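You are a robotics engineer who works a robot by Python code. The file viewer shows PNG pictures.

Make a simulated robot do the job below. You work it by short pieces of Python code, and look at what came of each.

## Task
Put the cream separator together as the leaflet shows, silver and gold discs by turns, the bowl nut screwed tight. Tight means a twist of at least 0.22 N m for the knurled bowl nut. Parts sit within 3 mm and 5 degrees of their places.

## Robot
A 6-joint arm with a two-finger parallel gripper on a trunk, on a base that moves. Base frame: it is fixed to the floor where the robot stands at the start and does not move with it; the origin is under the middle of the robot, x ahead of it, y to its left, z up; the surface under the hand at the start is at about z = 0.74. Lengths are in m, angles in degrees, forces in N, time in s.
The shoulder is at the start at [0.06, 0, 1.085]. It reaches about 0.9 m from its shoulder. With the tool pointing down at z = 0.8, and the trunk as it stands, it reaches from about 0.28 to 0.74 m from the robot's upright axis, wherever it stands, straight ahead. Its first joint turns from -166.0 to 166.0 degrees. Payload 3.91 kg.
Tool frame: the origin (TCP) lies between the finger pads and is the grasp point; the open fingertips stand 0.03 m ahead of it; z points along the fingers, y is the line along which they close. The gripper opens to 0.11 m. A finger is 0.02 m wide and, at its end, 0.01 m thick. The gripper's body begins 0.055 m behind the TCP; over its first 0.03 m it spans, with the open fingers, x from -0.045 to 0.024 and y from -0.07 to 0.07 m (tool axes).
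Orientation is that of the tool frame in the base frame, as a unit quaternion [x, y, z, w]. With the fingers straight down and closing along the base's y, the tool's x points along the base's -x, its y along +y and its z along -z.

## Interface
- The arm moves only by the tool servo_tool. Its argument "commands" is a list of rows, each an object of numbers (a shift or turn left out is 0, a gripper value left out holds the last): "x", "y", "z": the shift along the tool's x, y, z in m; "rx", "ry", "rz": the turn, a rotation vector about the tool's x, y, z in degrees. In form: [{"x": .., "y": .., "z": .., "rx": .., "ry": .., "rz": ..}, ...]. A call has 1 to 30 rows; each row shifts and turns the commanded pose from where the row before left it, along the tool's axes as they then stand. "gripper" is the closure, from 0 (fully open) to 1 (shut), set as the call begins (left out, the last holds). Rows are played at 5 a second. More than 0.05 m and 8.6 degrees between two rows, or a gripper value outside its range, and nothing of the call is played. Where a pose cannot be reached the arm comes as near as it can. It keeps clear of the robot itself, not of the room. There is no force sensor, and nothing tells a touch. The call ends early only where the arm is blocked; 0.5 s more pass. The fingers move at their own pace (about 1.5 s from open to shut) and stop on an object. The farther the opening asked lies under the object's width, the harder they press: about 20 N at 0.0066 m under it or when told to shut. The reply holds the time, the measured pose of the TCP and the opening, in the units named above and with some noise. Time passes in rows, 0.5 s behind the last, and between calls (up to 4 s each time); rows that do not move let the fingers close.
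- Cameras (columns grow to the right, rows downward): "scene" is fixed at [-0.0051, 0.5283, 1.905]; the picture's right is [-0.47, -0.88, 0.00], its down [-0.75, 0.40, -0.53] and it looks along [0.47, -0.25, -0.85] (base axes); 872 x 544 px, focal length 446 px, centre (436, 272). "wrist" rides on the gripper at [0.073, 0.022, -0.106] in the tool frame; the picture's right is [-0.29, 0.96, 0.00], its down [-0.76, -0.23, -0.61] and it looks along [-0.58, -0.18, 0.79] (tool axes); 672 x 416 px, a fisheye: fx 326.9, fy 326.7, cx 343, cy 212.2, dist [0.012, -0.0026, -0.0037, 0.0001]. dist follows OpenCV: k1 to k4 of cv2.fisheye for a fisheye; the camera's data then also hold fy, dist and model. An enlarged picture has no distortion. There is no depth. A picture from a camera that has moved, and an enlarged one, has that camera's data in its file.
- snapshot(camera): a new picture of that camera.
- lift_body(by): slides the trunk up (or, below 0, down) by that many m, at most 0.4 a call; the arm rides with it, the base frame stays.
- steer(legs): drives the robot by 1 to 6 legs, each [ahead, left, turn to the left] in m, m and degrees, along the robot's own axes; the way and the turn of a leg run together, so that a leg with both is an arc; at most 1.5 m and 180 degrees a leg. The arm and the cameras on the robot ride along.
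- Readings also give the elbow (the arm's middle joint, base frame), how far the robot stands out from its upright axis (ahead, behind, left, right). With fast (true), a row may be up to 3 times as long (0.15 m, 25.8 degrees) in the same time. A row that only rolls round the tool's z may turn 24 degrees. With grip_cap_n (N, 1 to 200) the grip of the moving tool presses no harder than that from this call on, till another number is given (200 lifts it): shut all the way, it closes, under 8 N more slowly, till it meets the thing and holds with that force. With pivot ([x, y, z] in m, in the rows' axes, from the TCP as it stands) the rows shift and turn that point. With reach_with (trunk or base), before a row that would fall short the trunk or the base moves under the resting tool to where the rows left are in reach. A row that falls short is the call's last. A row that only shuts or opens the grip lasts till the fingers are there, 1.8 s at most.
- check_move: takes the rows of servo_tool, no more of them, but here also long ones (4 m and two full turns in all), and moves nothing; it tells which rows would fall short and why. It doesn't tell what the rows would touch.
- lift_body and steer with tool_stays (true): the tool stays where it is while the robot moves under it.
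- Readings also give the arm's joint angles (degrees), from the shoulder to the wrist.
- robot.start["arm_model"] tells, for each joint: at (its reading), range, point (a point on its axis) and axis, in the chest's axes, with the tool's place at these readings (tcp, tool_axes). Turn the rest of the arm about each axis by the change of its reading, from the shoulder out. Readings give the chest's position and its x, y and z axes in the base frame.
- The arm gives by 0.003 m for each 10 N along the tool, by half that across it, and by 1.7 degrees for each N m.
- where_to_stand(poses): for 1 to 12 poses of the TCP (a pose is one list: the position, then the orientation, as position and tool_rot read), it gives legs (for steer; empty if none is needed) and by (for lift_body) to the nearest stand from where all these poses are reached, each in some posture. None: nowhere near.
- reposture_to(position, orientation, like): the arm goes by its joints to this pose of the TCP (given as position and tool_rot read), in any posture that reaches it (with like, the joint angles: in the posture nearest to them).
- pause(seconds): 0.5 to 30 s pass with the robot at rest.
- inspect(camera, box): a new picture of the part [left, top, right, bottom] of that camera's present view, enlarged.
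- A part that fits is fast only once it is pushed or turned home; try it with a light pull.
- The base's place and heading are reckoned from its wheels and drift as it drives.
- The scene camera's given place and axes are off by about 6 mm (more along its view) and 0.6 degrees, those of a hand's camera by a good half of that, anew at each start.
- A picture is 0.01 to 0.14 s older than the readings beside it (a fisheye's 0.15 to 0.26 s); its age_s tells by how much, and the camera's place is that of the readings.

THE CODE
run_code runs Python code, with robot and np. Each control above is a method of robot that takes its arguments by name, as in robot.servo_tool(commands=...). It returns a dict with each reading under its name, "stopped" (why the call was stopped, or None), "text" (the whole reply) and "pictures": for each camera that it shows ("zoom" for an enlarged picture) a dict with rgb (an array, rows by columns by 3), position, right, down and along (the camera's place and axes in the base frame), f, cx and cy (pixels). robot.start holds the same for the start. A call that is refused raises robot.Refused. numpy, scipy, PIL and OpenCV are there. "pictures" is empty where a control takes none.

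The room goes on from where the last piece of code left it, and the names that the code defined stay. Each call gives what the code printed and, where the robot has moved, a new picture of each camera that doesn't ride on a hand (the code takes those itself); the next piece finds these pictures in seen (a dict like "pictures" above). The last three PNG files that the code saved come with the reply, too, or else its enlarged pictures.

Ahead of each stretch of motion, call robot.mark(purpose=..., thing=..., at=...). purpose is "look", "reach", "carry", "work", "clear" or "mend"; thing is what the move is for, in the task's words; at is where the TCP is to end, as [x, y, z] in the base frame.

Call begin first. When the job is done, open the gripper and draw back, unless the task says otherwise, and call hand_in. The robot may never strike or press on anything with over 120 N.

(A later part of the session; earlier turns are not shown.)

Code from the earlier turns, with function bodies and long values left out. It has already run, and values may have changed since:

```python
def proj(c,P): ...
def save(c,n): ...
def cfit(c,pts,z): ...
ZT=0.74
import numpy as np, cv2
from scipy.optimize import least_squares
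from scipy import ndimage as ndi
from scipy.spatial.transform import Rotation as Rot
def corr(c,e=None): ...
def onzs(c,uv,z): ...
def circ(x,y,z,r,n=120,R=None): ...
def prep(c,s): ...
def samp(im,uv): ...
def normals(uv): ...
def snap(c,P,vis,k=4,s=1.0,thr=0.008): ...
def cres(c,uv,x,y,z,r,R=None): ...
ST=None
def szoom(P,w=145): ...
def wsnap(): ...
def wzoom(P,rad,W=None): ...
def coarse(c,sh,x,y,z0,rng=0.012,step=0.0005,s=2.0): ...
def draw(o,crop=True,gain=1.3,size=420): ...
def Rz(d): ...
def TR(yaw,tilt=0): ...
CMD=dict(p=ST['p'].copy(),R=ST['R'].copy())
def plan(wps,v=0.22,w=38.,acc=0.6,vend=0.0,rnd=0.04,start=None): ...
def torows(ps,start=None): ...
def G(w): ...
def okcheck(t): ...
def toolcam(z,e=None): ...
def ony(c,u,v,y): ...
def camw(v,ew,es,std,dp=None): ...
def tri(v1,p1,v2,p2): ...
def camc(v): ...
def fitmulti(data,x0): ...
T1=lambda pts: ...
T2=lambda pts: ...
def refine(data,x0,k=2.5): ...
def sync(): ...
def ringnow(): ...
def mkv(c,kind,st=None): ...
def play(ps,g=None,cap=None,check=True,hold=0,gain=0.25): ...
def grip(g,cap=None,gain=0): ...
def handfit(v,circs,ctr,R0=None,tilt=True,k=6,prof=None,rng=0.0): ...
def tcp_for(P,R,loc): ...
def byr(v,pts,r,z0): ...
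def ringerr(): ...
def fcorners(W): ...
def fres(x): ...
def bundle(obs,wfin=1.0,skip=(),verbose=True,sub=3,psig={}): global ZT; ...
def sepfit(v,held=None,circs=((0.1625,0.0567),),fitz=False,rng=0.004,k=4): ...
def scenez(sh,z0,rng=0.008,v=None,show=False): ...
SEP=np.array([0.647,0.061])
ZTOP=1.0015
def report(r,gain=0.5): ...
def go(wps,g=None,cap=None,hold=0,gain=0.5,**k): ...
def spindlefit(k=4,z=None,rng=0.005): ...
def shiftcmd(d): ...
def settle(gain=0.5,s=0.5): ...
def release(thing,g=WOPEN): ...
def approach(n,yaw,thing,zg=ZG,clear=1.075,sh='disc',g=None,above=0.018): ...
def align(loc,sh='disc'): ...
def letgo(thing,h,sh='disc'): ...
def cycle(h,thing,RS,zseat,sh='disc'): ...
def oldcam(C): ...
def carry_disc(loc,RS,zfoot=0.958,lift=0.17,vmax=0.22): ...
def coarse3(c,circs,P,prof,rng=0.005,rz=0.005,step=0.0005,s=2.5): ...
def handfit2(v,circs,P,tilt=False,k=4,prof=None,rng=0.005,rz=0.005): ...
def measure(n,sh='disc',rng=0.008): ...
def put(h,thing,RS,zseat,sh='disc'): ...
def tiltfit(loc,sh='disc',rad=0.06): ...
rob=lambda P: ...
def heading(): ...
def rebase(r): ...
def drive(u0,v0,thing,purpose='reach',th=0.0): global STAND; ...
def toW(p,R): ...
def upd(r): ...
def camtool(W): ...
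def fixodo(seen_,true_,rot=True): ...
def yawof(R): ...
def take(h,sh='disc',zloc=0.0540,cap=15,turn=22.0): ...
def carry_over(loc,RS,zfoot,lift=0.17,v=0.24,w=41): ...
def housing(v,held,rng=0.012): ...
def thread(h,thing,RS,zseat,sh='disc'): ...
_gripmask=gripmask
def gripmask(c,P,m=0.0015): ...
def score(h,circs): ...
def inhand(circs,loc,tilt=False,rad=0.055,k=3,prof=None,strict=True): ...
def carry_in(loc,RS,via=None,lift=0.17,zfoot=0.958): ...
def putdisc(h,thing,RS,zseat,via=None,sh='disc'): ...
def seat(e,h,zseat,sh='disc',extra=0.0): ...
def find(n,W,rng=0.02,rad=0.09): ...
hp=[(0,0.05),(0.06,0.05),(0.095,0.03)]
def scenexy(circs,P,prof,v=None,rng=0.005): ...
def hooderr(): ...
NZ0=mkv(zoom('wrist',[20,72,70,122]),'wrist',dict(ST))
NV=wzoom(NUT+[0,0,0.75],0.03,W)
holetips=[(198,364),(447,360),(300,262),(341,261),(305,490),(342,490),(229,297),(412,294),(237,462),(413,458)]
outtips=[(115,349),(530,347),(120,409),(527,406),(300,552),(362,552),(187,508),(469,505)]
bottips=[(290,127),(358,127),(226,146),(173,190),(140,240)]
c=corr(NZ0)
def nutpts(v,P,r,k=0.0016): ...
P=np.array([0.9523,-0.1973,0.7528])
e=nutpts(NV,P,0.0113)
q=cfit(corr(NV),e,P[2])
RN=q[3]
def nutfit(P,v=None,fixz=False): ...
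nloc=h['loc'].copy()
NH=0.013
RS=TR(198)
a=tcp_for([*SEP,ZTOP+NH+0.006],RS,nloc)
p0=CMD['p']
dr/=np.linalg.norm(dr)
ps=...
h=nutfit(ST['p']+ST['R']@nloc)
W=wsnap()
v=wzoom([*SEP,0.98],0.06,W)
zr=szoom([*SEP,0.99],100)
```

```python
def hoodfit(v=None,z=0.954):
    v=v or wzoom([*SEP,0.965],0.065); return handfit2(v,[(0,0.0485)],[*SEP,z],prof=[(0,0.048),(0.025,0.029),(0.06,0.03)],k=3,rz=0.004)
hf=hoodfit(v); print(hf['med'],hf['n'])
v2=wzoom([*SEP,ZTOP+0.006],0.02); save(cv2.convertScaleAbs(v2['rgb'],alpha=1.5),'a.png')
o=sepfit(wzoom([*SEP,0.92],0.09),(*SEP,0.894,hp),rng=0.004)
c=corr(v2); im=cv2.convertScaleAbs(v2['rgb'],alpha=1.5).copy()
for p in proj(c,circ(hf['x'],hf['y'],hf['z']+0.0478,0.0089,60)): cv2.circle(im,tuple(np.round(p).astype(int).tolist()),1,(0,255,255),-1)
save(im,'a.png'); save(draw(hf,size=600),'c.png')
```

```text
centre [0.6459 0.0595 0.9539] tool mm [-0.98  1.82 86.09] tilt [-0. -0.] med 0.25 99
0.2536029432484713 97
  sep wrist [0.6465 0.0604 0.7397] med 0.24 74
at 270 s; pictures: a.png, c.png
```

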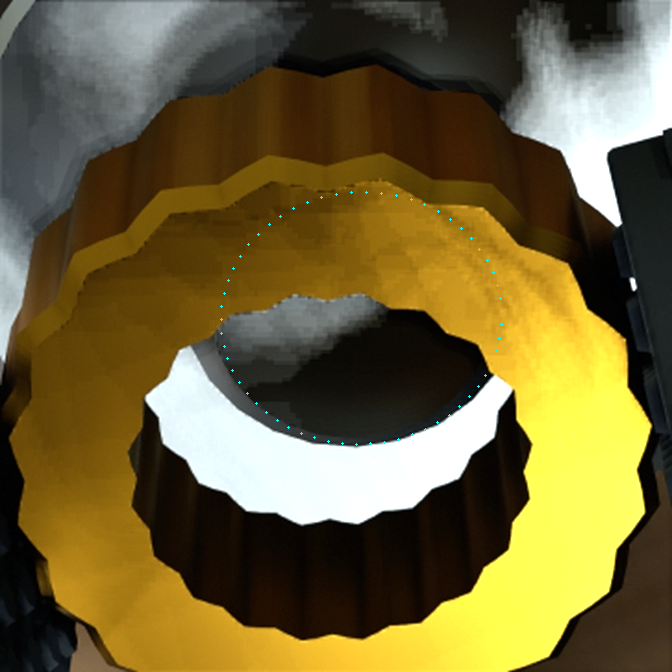

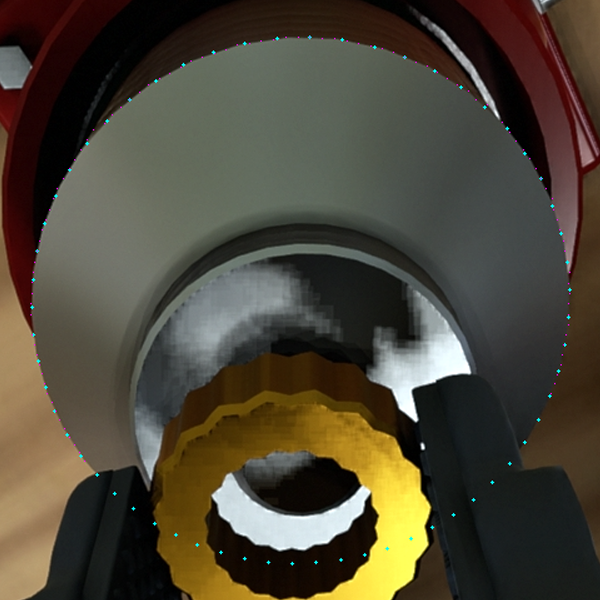

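```python
HOFF=np.array([0.0001,0.0005,0])   # spindle against the hood's shoulder
def nutstate(loc):
    hf=hoodfit(); hn=nutfit(ST['p']+ST['R']@loc); e=(hf['P']+HOFF-hn['P'])*[1,1,0]
    print('  offset mm',(e*1e3).round(2),'nut top over shoulder mm',round((hn['P'][2]-hf['P'][2])*1e3,2),'tcp over shoulder',round((ST['p'][2]-hf['P'][2])*1e3,2)); return e,hn,hf
go([(CMD['p']+[0,-0.0018,-0.004],RS)],v=0.03,gain=0); settle(0)
e,hn,hf=nutstate(nloc)
assert np.linalg.norm(e)<0.0015
go([(CMD['p']+e+[0,0,-0.0005],None,0.0005),(CMD['p']+e+[0,0,-0.0055],None)],v=0.015,gain=0); settle(0)
e,hn,hf=nutstate(nloc); save(cv2.convertScaleAbs(hn['v']['rgb'],alpha=1.3),'a.png')
zr=szoom([*SEP,0.99],100); save(cv2.convertScaleAbs(zr['rgb'],alpha=1.3),'b.png')
```

```text
t 270.9 cmd [0.6462 0.0601 1.036 ] err [-0.4 -1.2 -1.2] deg [ 0.1  -0.29  0.07] w 0.0372 q [-6.2, 14.8, 0.0, 116.4, -0.1, 48.6, -157.2] 
t 271.4 cmd [0.6462 0.0601 1.036 ] err [-0.4 -1.1 -1. ] deg [ 0.1 -0.3 -0. ] w 0.0372 q [-6.2, 14.7, 0.0, 116.3, -0.1, 48.6, -157.1] 
  centre [0.6457 0.0596 0.9548] tool mm [-0.58  0.31 81.22] tilt [-0. -0.] med 0.26 98
  nut top [0.646  0.06   1.0166] tool [-0.23  0.01 19.46] n 240 med 1.5
  offset mm [-0.15  0.1  -0.  ] nut top over shoulder mm 61.76 tcp over shoulder 81.22
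t 272.4 cmd [0.6461 0.0602 1.0305] err [-0.4 -0.8  0.4] deg [ 0.12 -0.27 -0.02] w 0.0372 q [-6.1, 15.5, 0.0, 116.7, -0.1, 47.5, -157.2] 
t 272.9 cmd [0.6461 0.0602 1.0305] err [-0.4 -0.8  0.5] deg [ 0.12 -0.29 -0.08] w 0.0372 q [-6.1, 15.4, 0.0, 116.7, -0.1, 47.5, -157.2] 
  centre [0.6455 0.0598 0.9543] tool mm [-0.68  0.23 76.19] tilt [-0. -0.] med 0.25 94
  nut top [0.6458 0.0601 1.011 ] tool [-0.28 -0.02 19.54] n 239 med 1.5
  offset mm [-0.21  0.15 -0.  ] nut top over shoulder mm 56.65 tcp over shoulder 76.19
at 273 s; pictures: scene, a.png, b.png
```

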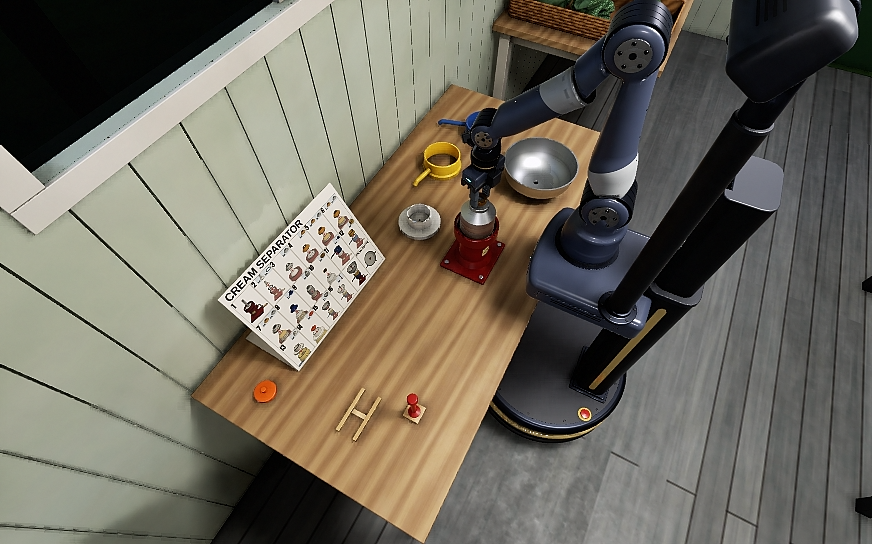

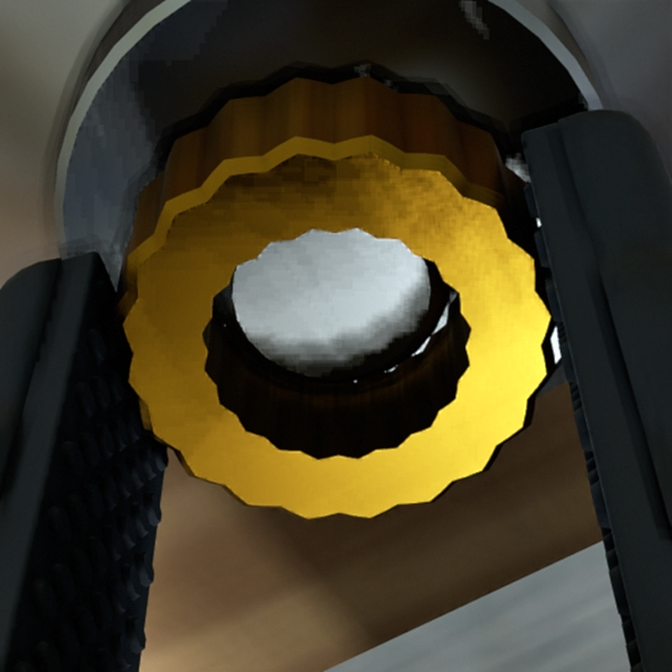

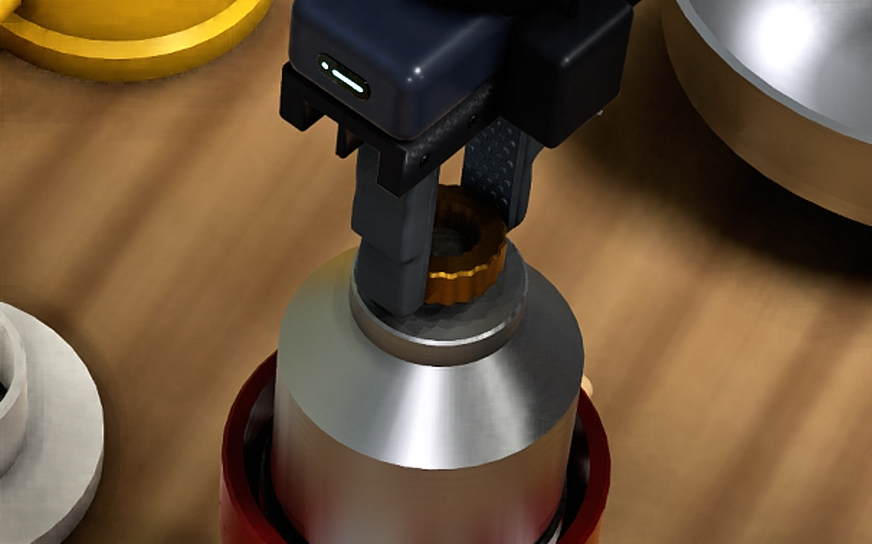

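```python
go([(CMD['p']+[-0.0001,0.0001,-0.0025],None)],v=0.015,gain=0); settle(0)
e,hn,hf=nutstate(nloc)
```

```text
t 273.5 cmd [0.646  0.0603 1.028 ] err [ 0.5 -0.4  0.4] deg [ 0.14 -0.37 -0.07] w 0.0372 q [-6.2, 15.6, 0.0, 116.8, -0.1, 47.1, -157.1] 
t 274.0 cmd [0.646  0.0603 1.028 ] err [ 0.5 -0.4  0.4] deg [ 0.14 -0.37 -0.07] w 0.0372 q [-6.2, 15.6, 0.0, 116.8, -0.1, 47.1, -157.1] 
  centre [0.6454 0.0595 0.9532] tool mm [-0.81  0.57 74.86] tilt [-0. -0.] med 0.26 93
  nut top [0.6458 0.0603 1.0082] tool [-0.11 -0.04 19.81] n 238 med 1.6
  offset mm [-0.38 -0.3  -0.  ] nut top over shoulder mm 55.05 tcp over shoulder 74.86
at 274 s; pictures: scene, 963_zoom.png, 965_zoom.png
```

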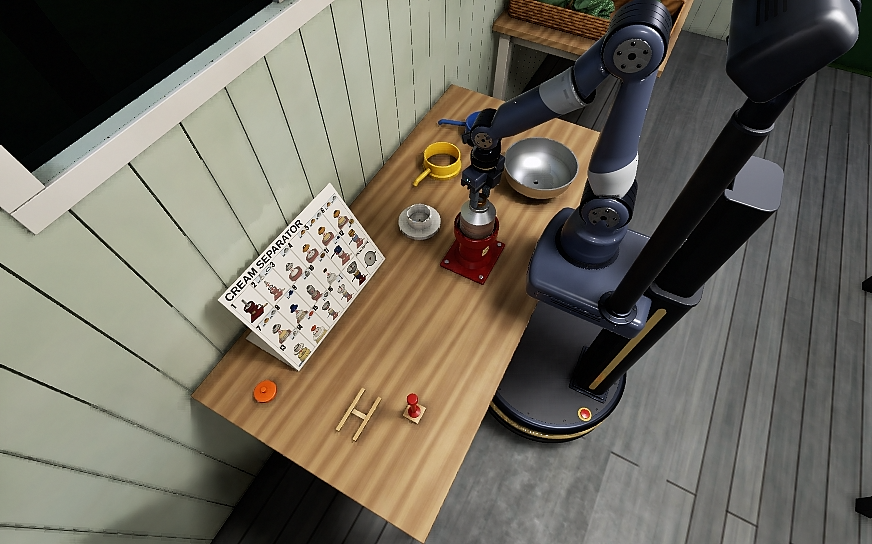

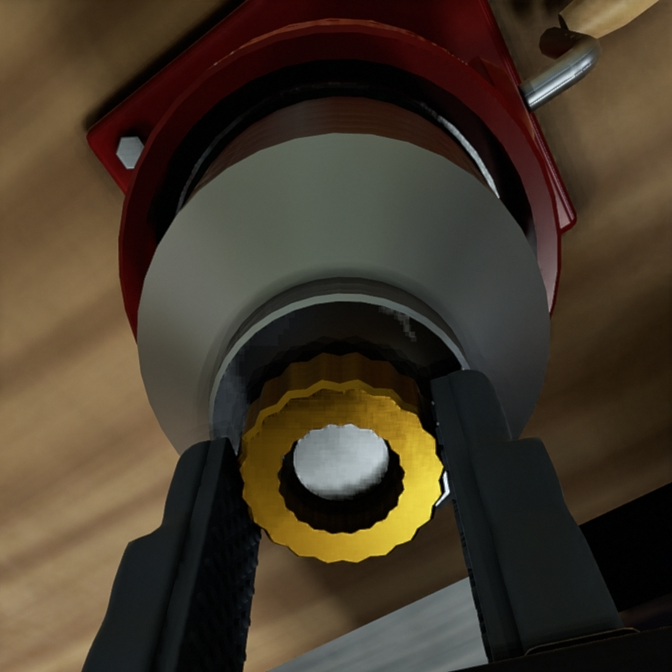

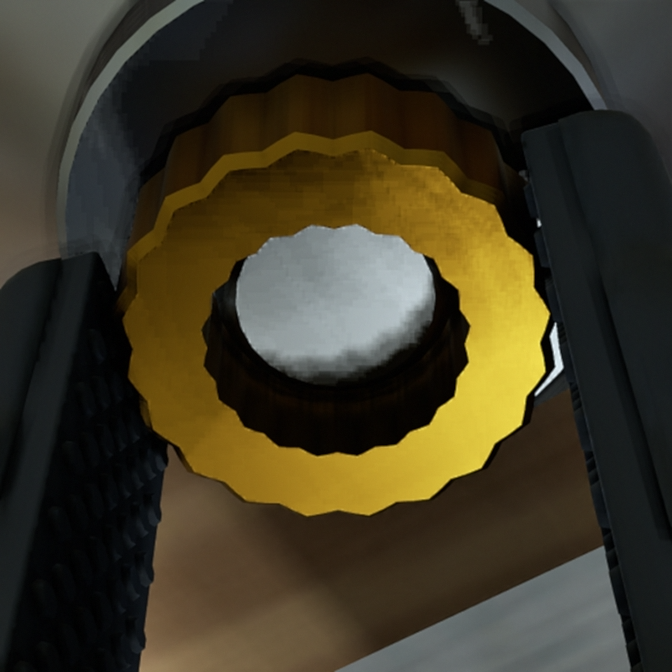

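```python
def roll(deg,dz=0.0,step=20.0,g=None,cap=None,gain=0):
    n=int(np.ceil(abs(deg)/step))+1; wv=np.ones(n); wv[0]=wv[-1]=0.5; 
    if n==2: wv[:]=1
    s=np.cumsum(wv)/wv.sum(); p0,R0=CMD['p'].copy(),CMD['R'].copy()
    ps=[(p0+R0[:,2]*dz*k,R0@Rz(deg*k)) for k in s]
    rows=[dict(rz=float(deg*w_/wv.sum()),**({'z':float(dz*w_/wv.sum())} if dz else {})) for w_ in wv]
    t=robot.check_move(commands=rows)['text']; assert okcheck(t),t
    kw={}
    if g is not None: kw['gripper']=float(g)
    if cap is not None: kw['grip_cap_n']=cap
    r=robot.servo_tool(commands=rows,**kw); CMD['p'],CMD['R']=ps[-1]; report(r,gain)
    if r['stopped']: print(r['text']); raise RuntimeError('stopped')
robot.mark(purpose='work',thing='bowl nut',at=(CMD['p']-[0,0,0.006]).tolist())
try: roll(150,0.0006)
except robot.Refused as ex: print('refused',ex); roll(150)
settle(0)
e,hn,hf=nutstate(nloc); save(cv2.convertScaleAbs(hn['v']['rgb'],alpha=1.3),'a.png')
```

```text
t 276.2 cmd [0.646  0.0603 1.0274] err [0.7 0.9 0.4] deg [-0.   -0.18  0.05] w 0.0372 q [-6.2, 15.9, 0.0, 116.6, -0.1, 47.3, -7.3] 
t 276.7 cmd [0.646  0.0603 1.0274] err [0.7 0.9 0.4] deg [-0.04 -0.08  0.07] w 0.0372 q [-6.2, 15.9, 0.0, 116.6, -0.1, 47.3, -7.2] 
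  centre [0.6457 0.0596 0.9535] tool mm [ 0.68 -0.3  73.94] tilt [-0.  0.] med 0.27 95
  nut top [0.6461 0.0604 1.0078] tool [-0.18 -0.05 19.61] n 239 med 1.5
  offset mm [-0.3  -0.31 -0.  ] nut top over shoulder mm 54.33 tcp over shoulder 73.94
at 277 s; pictures: scene, a.png
```

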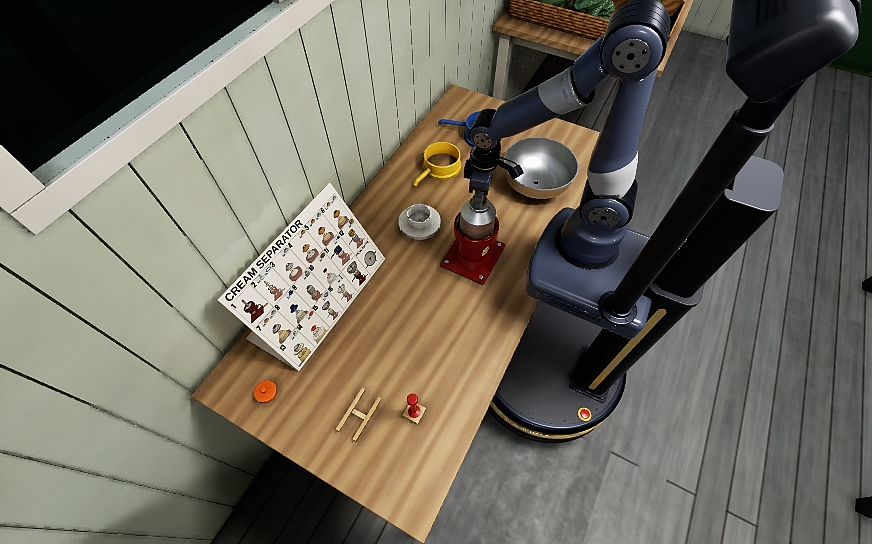

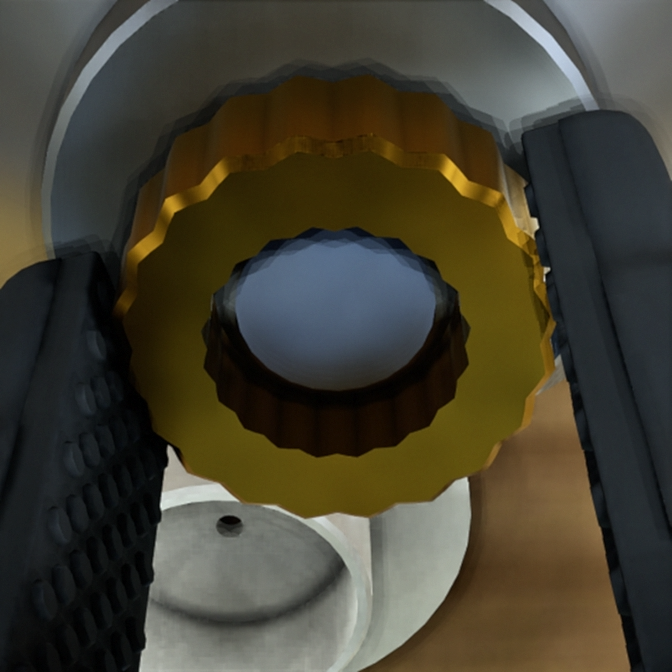

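```python
def depth(hn):
    """spindle top under the nut's top, from the far edge of its flat"""
    v=hn['v']; c=corr(v); P=hn['P']; im=prep(c,1.5); D=np.arange(-0.009,0.002,0.00005); Q=circ(*P,0.0089,120); far=((Q-P)@((P-c['position'])*[1,1,0]))/0.0089/np.linalg.norm((P-c['position'])[:2])>0.3
    n=normals(proj(c,Q))[far][None]*1.5; U=proj(c,Q[far][None]+D[:,None,None]*[0,0,1.]); sc=np.linalg.norm(samp(im,U+n)-samp(im,U-n),axis=2).sum(1)
    d=D[sc.argmax()]; print('  tip under nut top mm',round(-d*1e3,2)); return -d
depth(hn)
roll(168,0.001); settle(0)
e,hn,hf=nutstate(nloc); depth(hn); save(cv2.convertScaleAbs(hn['v']['rgb'],alpha=1.3),'a.png')
```

```text
tip under nut top mm 7.1
t 279.1 cmd [0.646  0.0603 1.0264] err [-0.1 -1.  -0.2] deg [ 0.15 -0.18  0.09] w 0.0372 q [-6.2, 16.0, 0.0, 116.8, 0.0, 46.9, 160.6] 
t 279.6 cmd [0.646  0.0603 1.0264] err [-0.1 -1.  -0.2] deg [ 0.14 -0.18  0.08] w 0.0372 q [-6.2, 16.0, 0.0, 116.8, 0.0, 46.9, 160.6] 
  centre [0.6454 0.0595 0.9536] tool mm [-0.97 -0.03 72.8 ] tilt [0. 0.] med 0.25 93
  nut top [0.6458 0.0601 1.007 ] tool [-0.27 -0.04 19.42] n 238 med 1.6
  offset mm [-0.24 -0.11 -0.  ] nut top over shoulder mm 53.38 tcp over shoulder 72.8
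  tip under nut top mm 6.35
at 280 s; pictures: scene, a.png
```

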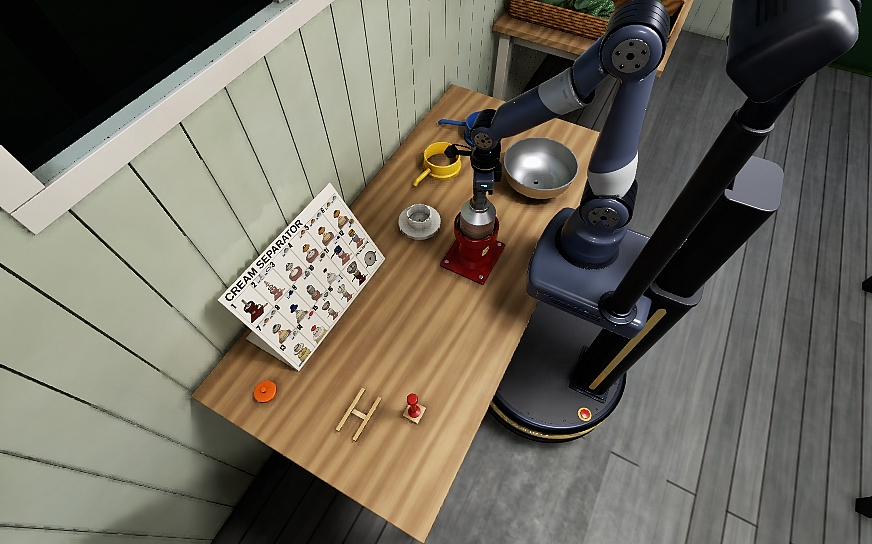

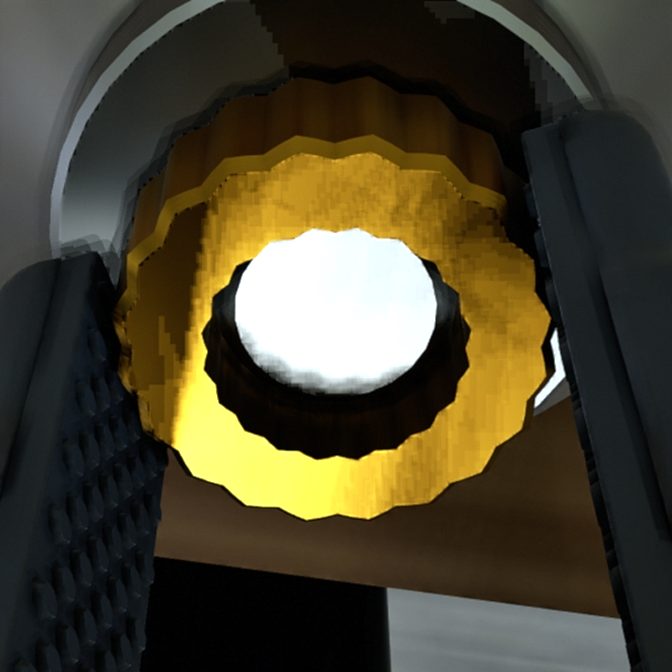

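```python
def rewind(back):
    grip(G(0.050),gain=0); roll(-back,step=23.5); grip(1.0,cap=12,gain=0)
for i in range(2):
    rewind(325); roll(325,0.0017,step=23); settle(0)
    e,hn,hf=nutstate(nloc); depth(hn)
    assert np.linalg.norm(e)<0.0015 and abs(hn['loc'][2]-0.0195)<0.0015
save(cv2.convertScaleAbs(hn['v']['rgb'],alpha=1.3),'a.png')
zr=szoom([*SEP,0.99],100); save(cv2.convertScaleAbs(zr['rgb'],alpha=1.3),'b.png')
```

```text
t 280.1 cmd [0.646  0.0603 1.0264] err [ 0.2 -0.3 -1.6] deg [ 0.05 -0.19 -0.02] w 0.0503 q [-6.2, 16.3, 0.0, 117.0, 0.0, 46.4, 160.7] 
t 283.5 cmd [0.646  0.0603 1.0264] err [-0.3 -0.3 -1.1] deg [ 0.2  -0.08  0.22] w 0.0503 q [-6.1, 16.2, 0.0, 117.1, 0.3, 46.5, -164.8] 
t 284.6 cmd [0.646  0.0603 1.0264] err [-0.1 -0.7 -1. ] deg [ 0.06 -0.06  0.28] w 0.037 q [-6.2, 16.2, 0.0, 117.0, 0.1, 46.6, -164.6] 
t 288.2 cmd [0.646  0.0603 1.0247] err [-0.4 -1.2 -1.6] deg [ 0.   -0.29  0.08] w 0.0371 q [-6.2, 16.4, 0.0, 117.1, -0.2, 46.2, 160.8] 
t 288.7 cmd [0.646  0.0603 1.0247] err [-0.4 -1.3 -1.5] deg [-0.02 -0.28  0.07] w 0.0371 q [-6.2, 16.4, 0.0, 117.1, -0.2, 46.3, 160.9] 
  centre [0.6459 0.0604 0.9551] tool mm [ 0.04 -0.1  69.59] tilt [0. 0.] med 0.27 95
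  nut top [0.646  0.0607 1.0067] tool [ 0.35 -0.1  17.99] n 238 med 1.6
  offset mm [-0.05  0.22 -0.  ] nut top over shoulder mm 51.6 tcp over shoulder 69.59
  tip under nut top mm 5.0
Traceback (most recent call last):
  File "code91", line 7, in <module>
    assert np.linalg.norm(e)<0.0015 and abs(hn['loc'][2]-0.0195)<0.0015
           ^^^^^^^^^^^^^^^^^^^^^^^^^^^^^^^^^^^^^^^^^^^^^^^^^^^^^^^^^^^^
AssertionError
at 289 s; pictures: scene, 1000_zoom.png, 1002_zoom.png
```

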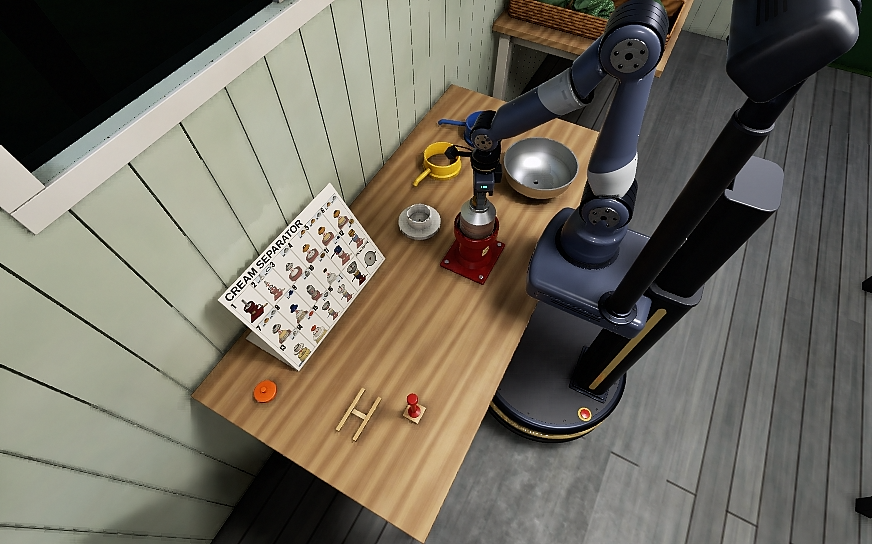

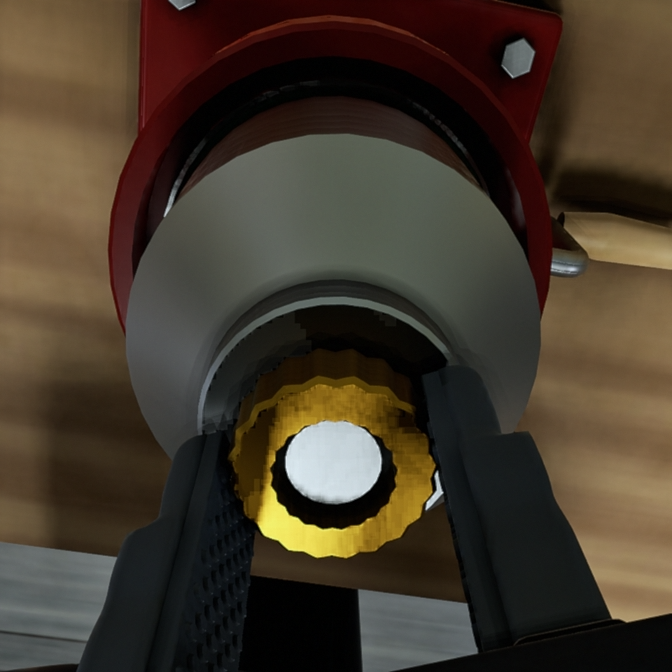

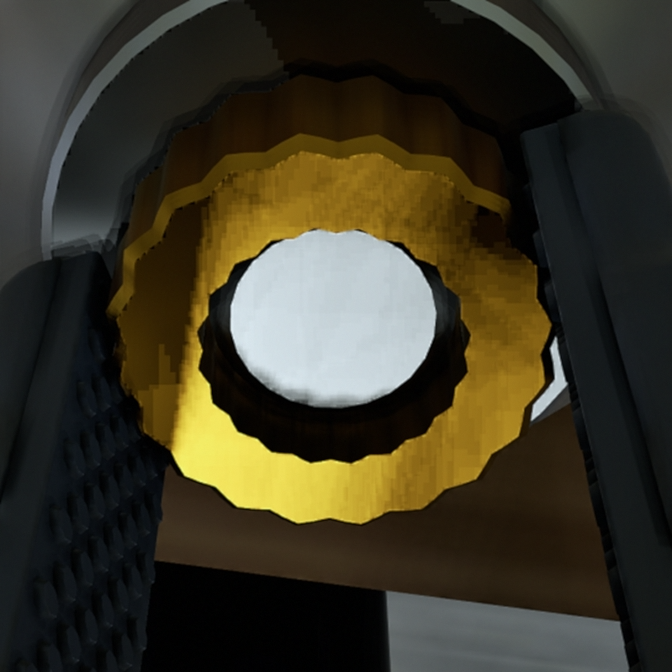

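```python
def rewind(back,up=0.0,cap=12):
    grip(G(0.050),gain=0); roll(-back,-up,step=23.5); grip(1.0,cap=cap,gain=0)
rewind(325,0.0016); roll(325,0.0016,step=23); settle(0)
e,hn,hf=nutstate(nloc); depth(hn)
save(cv2.convertScaleAbs(hn['v']['rgb'],alpha=1.3),'a.png')
zr=szoom([*SEP,0.99],100); save(cv2.convertScaleAbs(zr['rgb'],alpha=1.3),'b.png')
```

```text
t 289.2 cmd [0.646  0.0603 1.0247] err [ 1.1 -0.8 -1.2] deg [-0.05 -0.22  0.03] w 0.0497 q [-6.3, 16.5, 0.0, 117.1, -0.2, 46.2, 161.0] 
t 292.7 cmd [0.646  0.0603 1.0263] err [ 0.1 -1.2 -1.5] deg [ 0.3  -0.05  0.24] w 0.0497 q [-5.9, 16.3, 0.0, 116.8, 0.3, 46.6, -164.9] 
t 293.7 cmd [0.646  0.0603 1.0263] err [-0.4 -0.4 -1.8] deg [ 0.18  0.05 -0.09] w 0.0368 q [-5.9, 16.4, 0.0, 116.9, 0.3, 46.7, -164.7] 
t 297.3 cmd [0.646  0.0603 1.0247] err [ 0.2 -2.5 -1.2] deg [ 0.09 -0.28 -0.34] w 0.0372 q [-6.2, 16.4, 0.0, 117.1, -0.1, 46.1, 161.1] 
t 297.8 cmd [0.646  0.0603 1.0247] err [ 0.2 -2.5 -1.2] deg [ 0.   -0.25 -0.32] w 0.0372 q [-6.2, 16.4, 0.0, 117.1, -0.1, 46.1, 161.1] 
  centre [0.6455 0.0598 0.9555] tool mm [-0.68 -0.08 69.24] tilt [0. 0.] med 0.25 94
  nut top [0.645  0.0594 1.0045] tool [-1.24 -0.37 20.22] n 236 med 1.8
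  offset mm [ 0.63  0.84 -0.  ] nut top over shoulder mm 49.02 tcp over shoulder 69.24
  tip under nut top mm 3.8
at 298 s; pictures: scene, a.png, b.png
```

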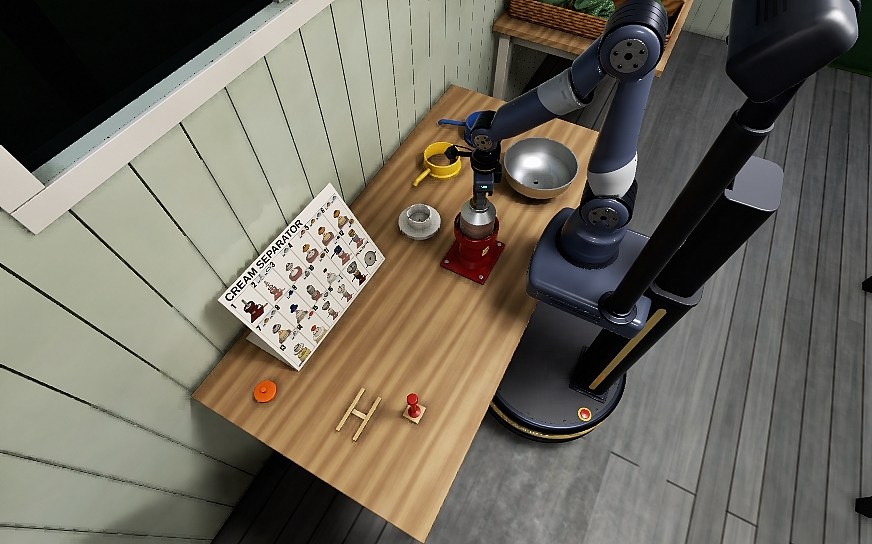

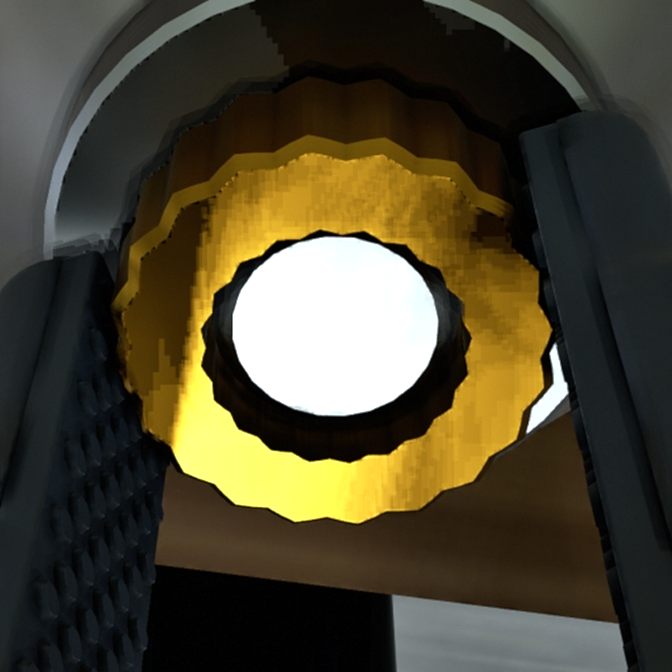

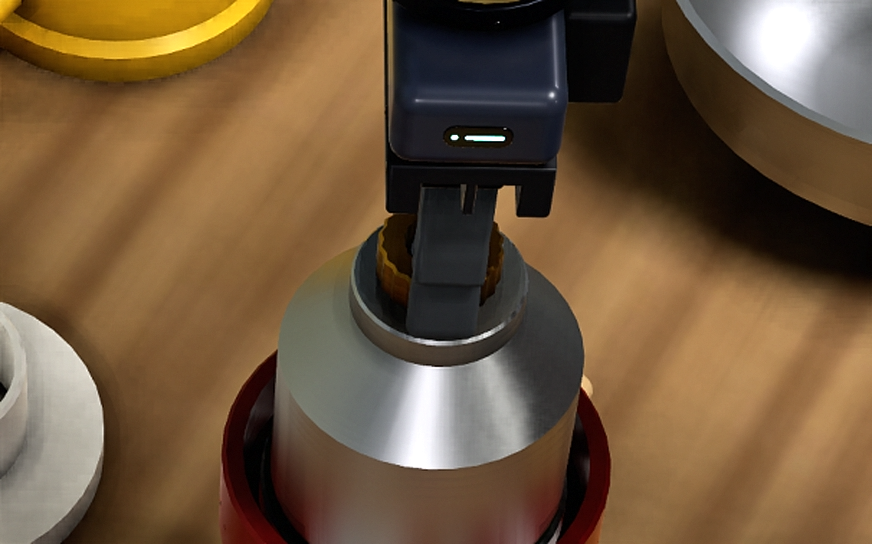

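```python
def nutread():
    hf=hoodfit(); v=wzoom([*SEP,1.003],0.028); c=corr(v)
    P0=np.r_[(hf['P']+HOFF)[:2],hf['P'][2]+0.0478]; x,y=coarse(c,dict(c=[[0,0.0089]],prof=[(0,0),(0.001,0)]),*P0,rng=0.002,step=0.0001,s=1.5)
    e=snap(c,circ(x,y,P0[2],0.0089,120),np.ones(120,bool),k=3); s=least_squares(lambda p:cres(c,e,*p,0.0089),[x,y,P0[2]],loss='cauchy',f_scale=0.7,x_scale=0.001); T=s.x
    im=prep(c,1.5); D=np.arange(-0.001,0.007,0.00005); Q=circ(*T,RN,240); far=((Q-T)@((T-c['position'])*[1,1,0]))/RN/np.linalg.norm((T-c['position'])[:2])>0.2
    best=[]
    for d in D[::4]:
        ee=snap(c,Q+[0,0,d],far,k=7,s=1.0,thr=0.02); r=cres(c,ee,T[0],T[1],T[2]+d,RN) if len(ee)>60 else [9]; best.append((abs(np.median(r))+0.1*np.std(r)+(far.sum()-len(ee))*0.1,d,ee))
    _,d,ee=min(best,key=lambda b:b[0]); d=least_squares(lambda p:cres(c,ee,T[0],T[1],T[2]+p[0],RN),[d],x_scale=0.001).x[0]
    print('  tip',T,'tool',((T-ST['p'])@ST['R']*1e3).round(2),'nut top over tip mm',round(d*1e3,2),'tip over shoulder',round((T[2]-hf['P'][2])*1e3,2)); return d,T,v
d,T,v=nutread()
rewind(325,0.0004); roll(325,0.00135,step=23); settle(0)
d,T,v=nutread(); save(cv2.convertScaleAbs(v['rgb'],alpha=1.3),'a.png')
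```

```text
centre [0.6455 0.0598 0.9555] tool mm [-0.68 -0.08 69.24] tilt [0. 0.] med 0.23 94
  tip [0.6467 0.0611 1.0042] tool [ 1.06  0.24 20.54] nut top over tip mm 3.42 tip over shoulder 48.7
t 298.4 cmd [0.646  0.0603 1.0247] err [ 0.1 -2.8 -0.8] deg [-0.02 -0.24 -0.31] w 0.05 q [-6.2, 16.4, 0.0, 117.1, -0.1, 46.2, 161.1] 
t 301.8 cmd [0.646  0.0603 1.0251] err [-0.1 -0.5 -2.2] deg [-0.03 -0.06 -0.11] w 0.05 q [-6.2, 16.7, 0.0, 116.8, 0.0, 46.5, -164.1] 
t 302.7 cmd [0.646  0.0603 1.0251] err [-0.4 -0.6 -1.6] deg [ 0.02 -0.21  0.03] w 0.037 q [-6.3, 16.6, 0.0, 117.0, -0.1, 46.3, -164.2] 
t 306.4 cmd [0.646  0.0603 1.0238] err [-0.1 -0.7 -0.8] deg [-0.16  0.05 -0.16] w 0.0366 q [-6.1, 16.8, 0.0, 116.9, 0.1, 46.3, 160.8] 
t 306.9 cmd [0.646  0.0603 1.0238] err [-0.1 -0.7 -0.8] deg [-0.12  0.01 -0.06] w 0.0366 q [-6.1, 16.8, 0.0, 116.9, 0.1, 46.3, 160.7] 
  centre [0.6456 0.0596 0.9558] tool mm [-0.8   0.08 67.98] tilt [0. 0.] med 0.26 91
  tip [0.6465 0.0608 1.0044] tool [ 0.65  0.22 19.36] nut top over tip mm 2.11 tip over shoulder 48.61
at 307 s; pictures: scene, a.png
```

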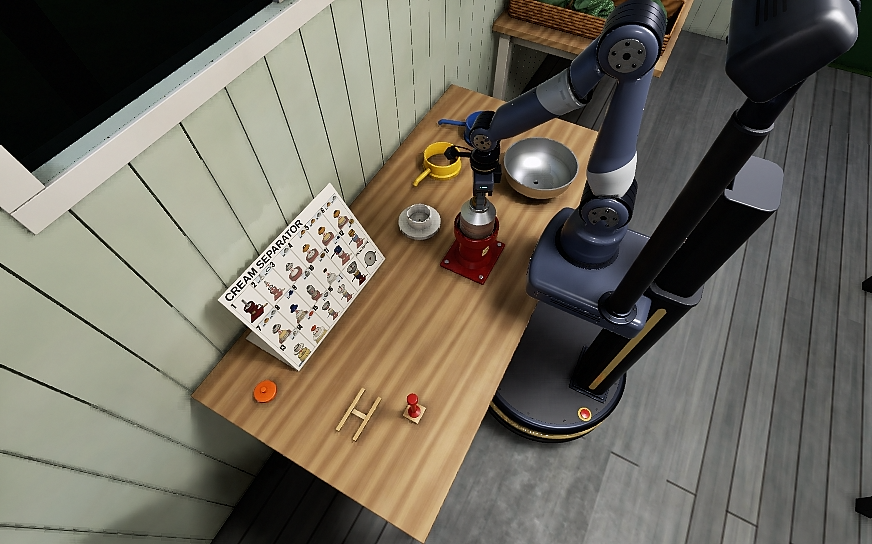

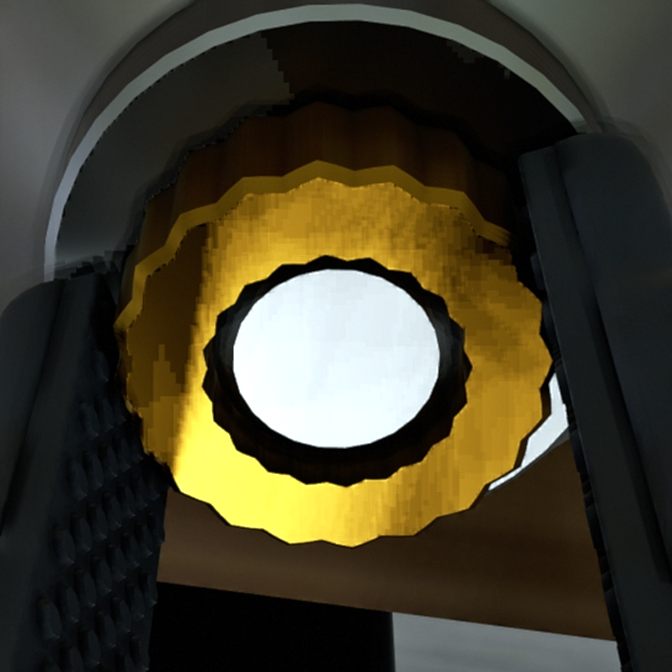

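```python
def lag(): 
    a=np.degrees(Rot.from_matrix(ST['meas'][1]@CMD['R'].T).as_rotvec()[2]); return a
rewind(325,0.0013); roll(200,0.0008,step=23); settle(0)
d1,T,v=nutread()
if lag()<0.45:
    roll(125,0.0005,step=21); settle(0); d1,T,v=nutread()
save(cv2.convertScaleAbs(v['rgb'],alpha=1.3),'a.png')
```

```text
t 307.6 cmd [0.646  0.0603 1.0238] err [ 0.7 -1.1 -2.2] deg [-0.13  0.02 -0.05] w 0.0499 q [-6.0, 16.7, 0.0, 117.0, 0.0, 46.3, 160.6] 
t 310.9 cmd [0.646  0.0603 1.0251] err [-0.8 -0.7 -0.9] deg [-0.15 -0.12  0.07] w 0.0499 q [-6.2, 16.5, 0.0, 116.9, -0.2, 46.5, -164.3] 
t 311.9 cmd [0.646  0.0603 1.0251] err [-0.6 -0.7 -0.4] deg [-0.19 -0.1  -0.45] w 0.0367 q [-6.3, 16.5, 0.0, 116.9, -0.3, 46.6, -163.6] 
t 314.4 cmd [0.646  0.0603 1.0243] err [-0.4 -0.4 -1.5] deg [ 0.1  -0.15 -0.5 ] w 0.0373 q [-6.2, 16.5, 0.0, 117.1, 0.0, 46.1, 36.2] 
t 314.9 cmd [0.646  0.0603 1.0243] err [-0.4 -0.4 -1.6] deg [ 0.16 -0.15 -0.46] w 0.0368 q [-6.2, 16.5, 0.0, 117.1, 0.0, 46.1, 36.2] 
  centre [0.6466 0.0596 0.9553] tool mm [-0.62 -0.77 68.98] tilt [-0.  0.] med 0.25 91
  tip [0.6464 0.0605 1.0038] tool [-0.45  0.19 20.5 ] nut top over tip mm 1.57 tip over shoulder 48.48
t 317.1 cmd [0.646  0.0603 1.0238] err [ 0.2 -1.  -2.2] deg [ 0.17 -0.1  -0.42] w 0.0359 q [-5.9, 16.7, 0.0, 117.2, 0.2, 45.8, 160.7] 
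t 317.6 cmd [0.646  0.0603 1.0238] err [ 0.2 -1.  -2.2] deg [ 0.17 -0.1  -0.42] w 0.0359 q [-5.9, 16.7, 0.0, 117.2, 0.2, 45.8, 160.7] 
  centre [0.6459 0.0601 0.9562] tool mm [-0.24  0.08 67.54] tilt [0. 0.] med 0.24 90
  tip [0.6469 0.0615 1.0052] tool [ 1.5   0.23 18.55] nut top over tip mm 1.43 tip over shoulder 48.98
at 318 s; pictures: scene, a.png
```

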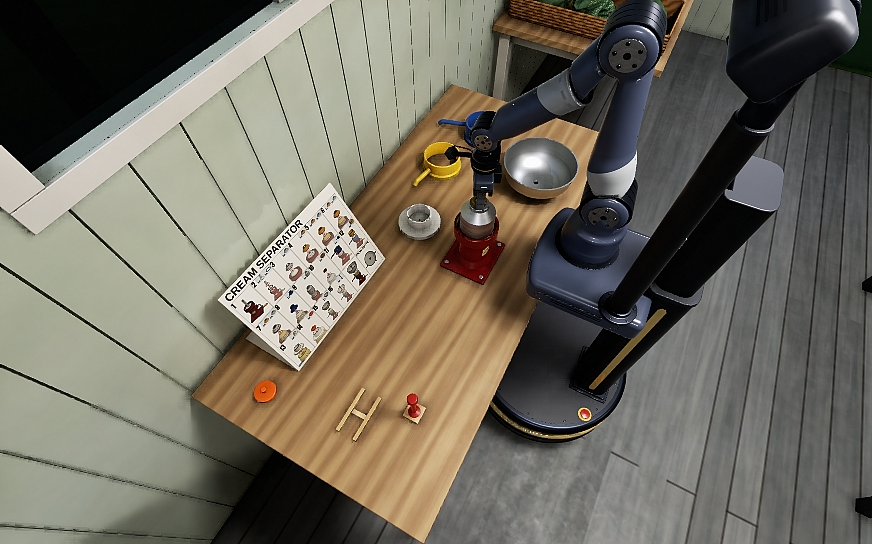

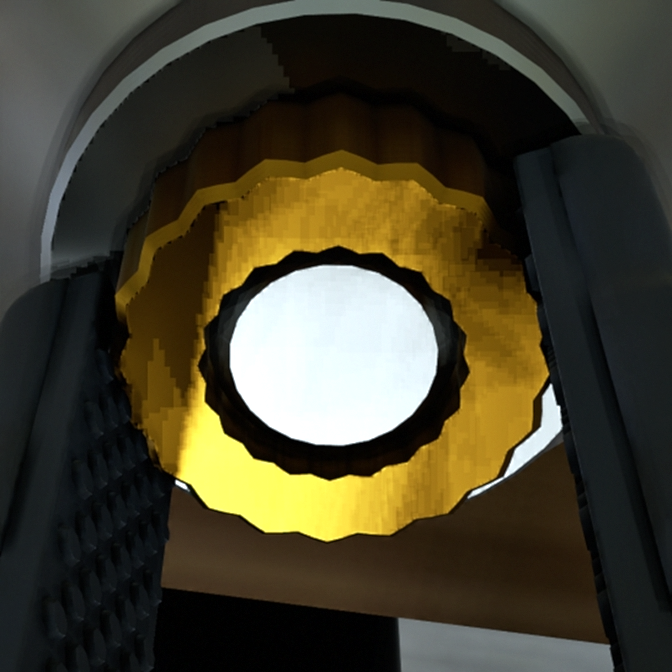

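```python
def phase(v,T,d):
    c=corr(v); P=T+[0,0,d]; a=np.arange(360)*np.pi/180; rr=np.arange(0.0105,0.0125,0.00002); R=v['st']['R']
    Q=P+rr[None,:,None]*(np.cos(a)[:,None,None]*R[:,0]+np.sin(a)[:,None,None]*R[:,1]); I=samp(prep(c,1.0),proj(c,Q)); y=I[...,0]-I[...,2]
    g=ndi.gaussian_filter1d(y,3,axis=1,order=1); r=rr[g.argmax(1)]; r=r-ndi.uniform_filter1d(r,18,mode='wrap'); r=np.clip(r,-0.0003,0.0003); z=(r*np.exp(20j*a)).mean()
    return np.degrees(np.angle(z))/20,abs(z)*1e3
def probe(tag):
    import io,contextlib
    with contextlib.redirect_stdout(io.StringIO()): d,T,v=nutread()
    ph,am=phase(v,T,d); q=ST['q']; print('  >>',tag,'top over tip',round(d*1e3,2),'teeth in hand',round(ph,2),round(am,3),'lag',round(lag(),2),'yaw by joints',round(q[0]+q[6]+q[4]*np.cos(np.radians(q[5])),2),'w',ST['w']); return v
probe('start')
grip(1.0,cap=20); probe('20N')
for i in range(2):
    roll(3.0); v=probe('turn'); settle(0); v=probe('rest')
save(cv2.convertScaleAbs(v['rgb'],alpha=1.3),'a.png')
```

```text
>> start top over tip 1.44 teeth in hand 0.29 0.112 lag -0.42 yaw by joints 154.94 w 0.0359
t 318.1 cmd [0.646  0.0603 1.0238] err [ 0.2 -1.  -2.2] deg [ 0.18 -0.1  -0.42] w 0.0359 q [-5.9, 16.7, 0.0, 117.3, 0.2, 45.8, 160.7] 
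  >> 20N top over tip 1.44 teeth in hand 0.29 0.111 lag -0.42 yaw by joints 154.94 w 0.0359
t 318.8 cmd [0.646  0.0603 1.0238] err [-0.3 -1.2 -2.3] deg [ 0.09 -0.08  0.81] w 0.0359 q [-6.0, 16.8, 0.0, 117.2, 0.2, 45.9, 162.7] 
  >> turn top over tip 1.43 teeth in hand -0.4 0.11 lag 0.81 yaw by joints 156.84 w 0.0359
t 319.3 cmd [0.646  0.0603 1.0238] err [-0.3 -1.3 -2.2] deg [0.1  0.03 0.38] w 0.0359 q [-6.0, 16.8, 0.0, 117.1, 0.2, 46.0, 163.0] 
  >> rest top over tip 1.43 teeth in hand -0.79 0.109 lag 0.38 yaw by joints 157.14 w 0.0359
t 320.0 cmd [0.646  0.0603 1.0238] err [-0.1 -0.5 -2.4] deg [-0.05  0.09  0.66] w 0.0359 q [-6.1, 16.9, 0.0, 117.0, 0.1, 46.2, 165.9] 
  >> turn top over tip 1.42 teeth in hand -0.91 0.109 lag 0.66 yaw by joints 159.87 w 0.0359
t 320.5 cmd [0.646  0.0603 1.0238] err [-0.6 -0.6 -2.3] deg [-0.03  0.1   0.37] w 0.0359 q [-6.1, 16.9, 0.0, 117.0, 0.2, 46.2, 166.1] 
  >> rest top over tip 1.41 teeth in hand -1.01 0.109 lag 0.37 yaw by joints 160.14 w 0.0359
at 320 s; pictures: scene, a.png
```

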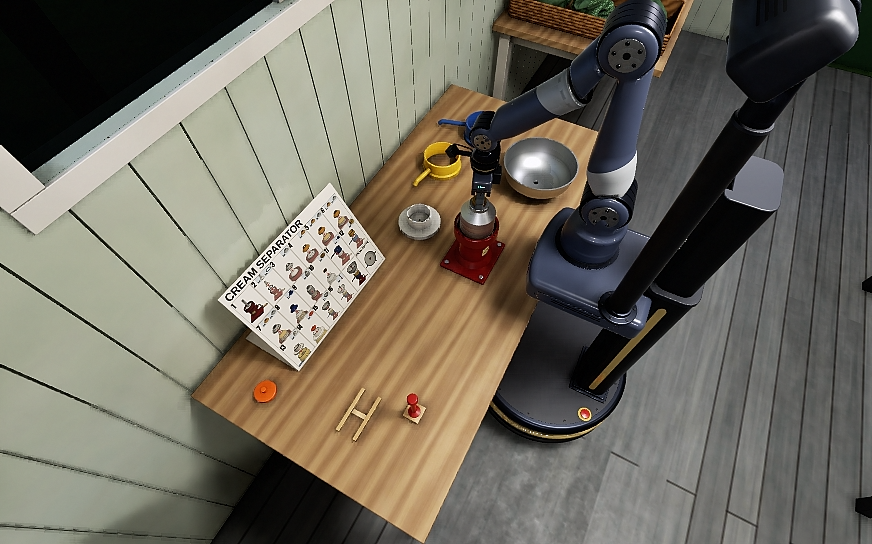

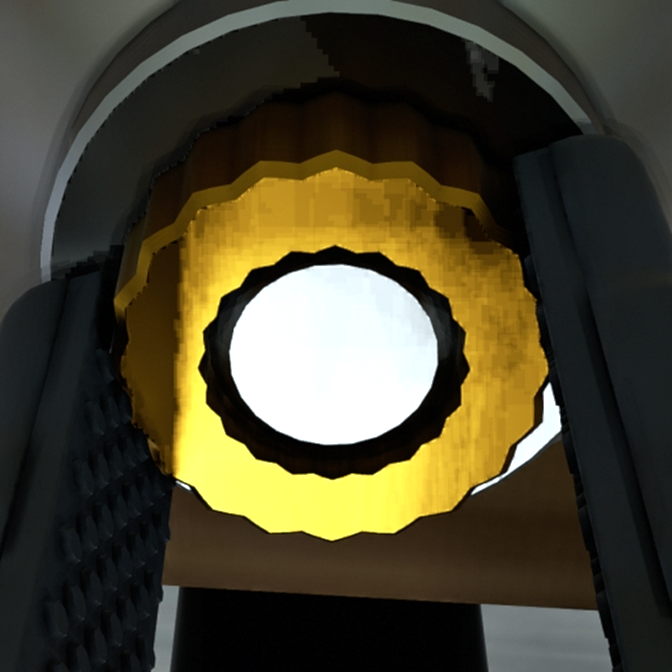

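```python
roll(3.5); probe('turn')
robot.mark(purpose='clear',thing='bowl nut',at=[*SEP,1.08])
grip(G(0.052)); v=probe('open'); settle(0); v=probe('rest')
save(cv2.convertScaleAbs(v['rgb'],alpha=1.3),'a.png')
```

```text
t 321.1 cmd [0.646  0.0603 1.0238] err [ 0.2 -1.2 -2.7] deg [-0.08  0.12  0.84] w 0.0359 q [-6.0, 17.0, 0.0, 117.0, 0.2, 46.2, 169.1] 
  >> turn top over tip 1.4 teeth in hand -1.1 0.11 lag 0.84 yaw by joints 163.24 w 0.0359
t 322.1 cmd [0.646  0.0603 1.0238] err [ 0.6 -1.  -2.8] deg [-0.11  0.16 -0.26] w 0.0518 q [-6.0, 16.9, 0.0, 117.0, 0.2, 46.3, 170.2] 
  >> open top over tip 1.4 teeth in hand -2.03 0.11 lag -0.26 yaw by joints 164.34 w 0.0518
t 322.6 cmd [0.646  0.0603 1.0238] err [ 0.5 -1.  -2.8] deg [-0.11  0.16 -0.26] w 0.0518 q [-6.0, 16.9, 0.0, 117.0, 0.2, 46.3, 170.2] 
  >> rest top over tip 1.39 teeth in hand -2.05 0.11 lag -0.26 yaw by joints 164.34 w 0.0518
at 323 s; pictures: scene, a.png
```

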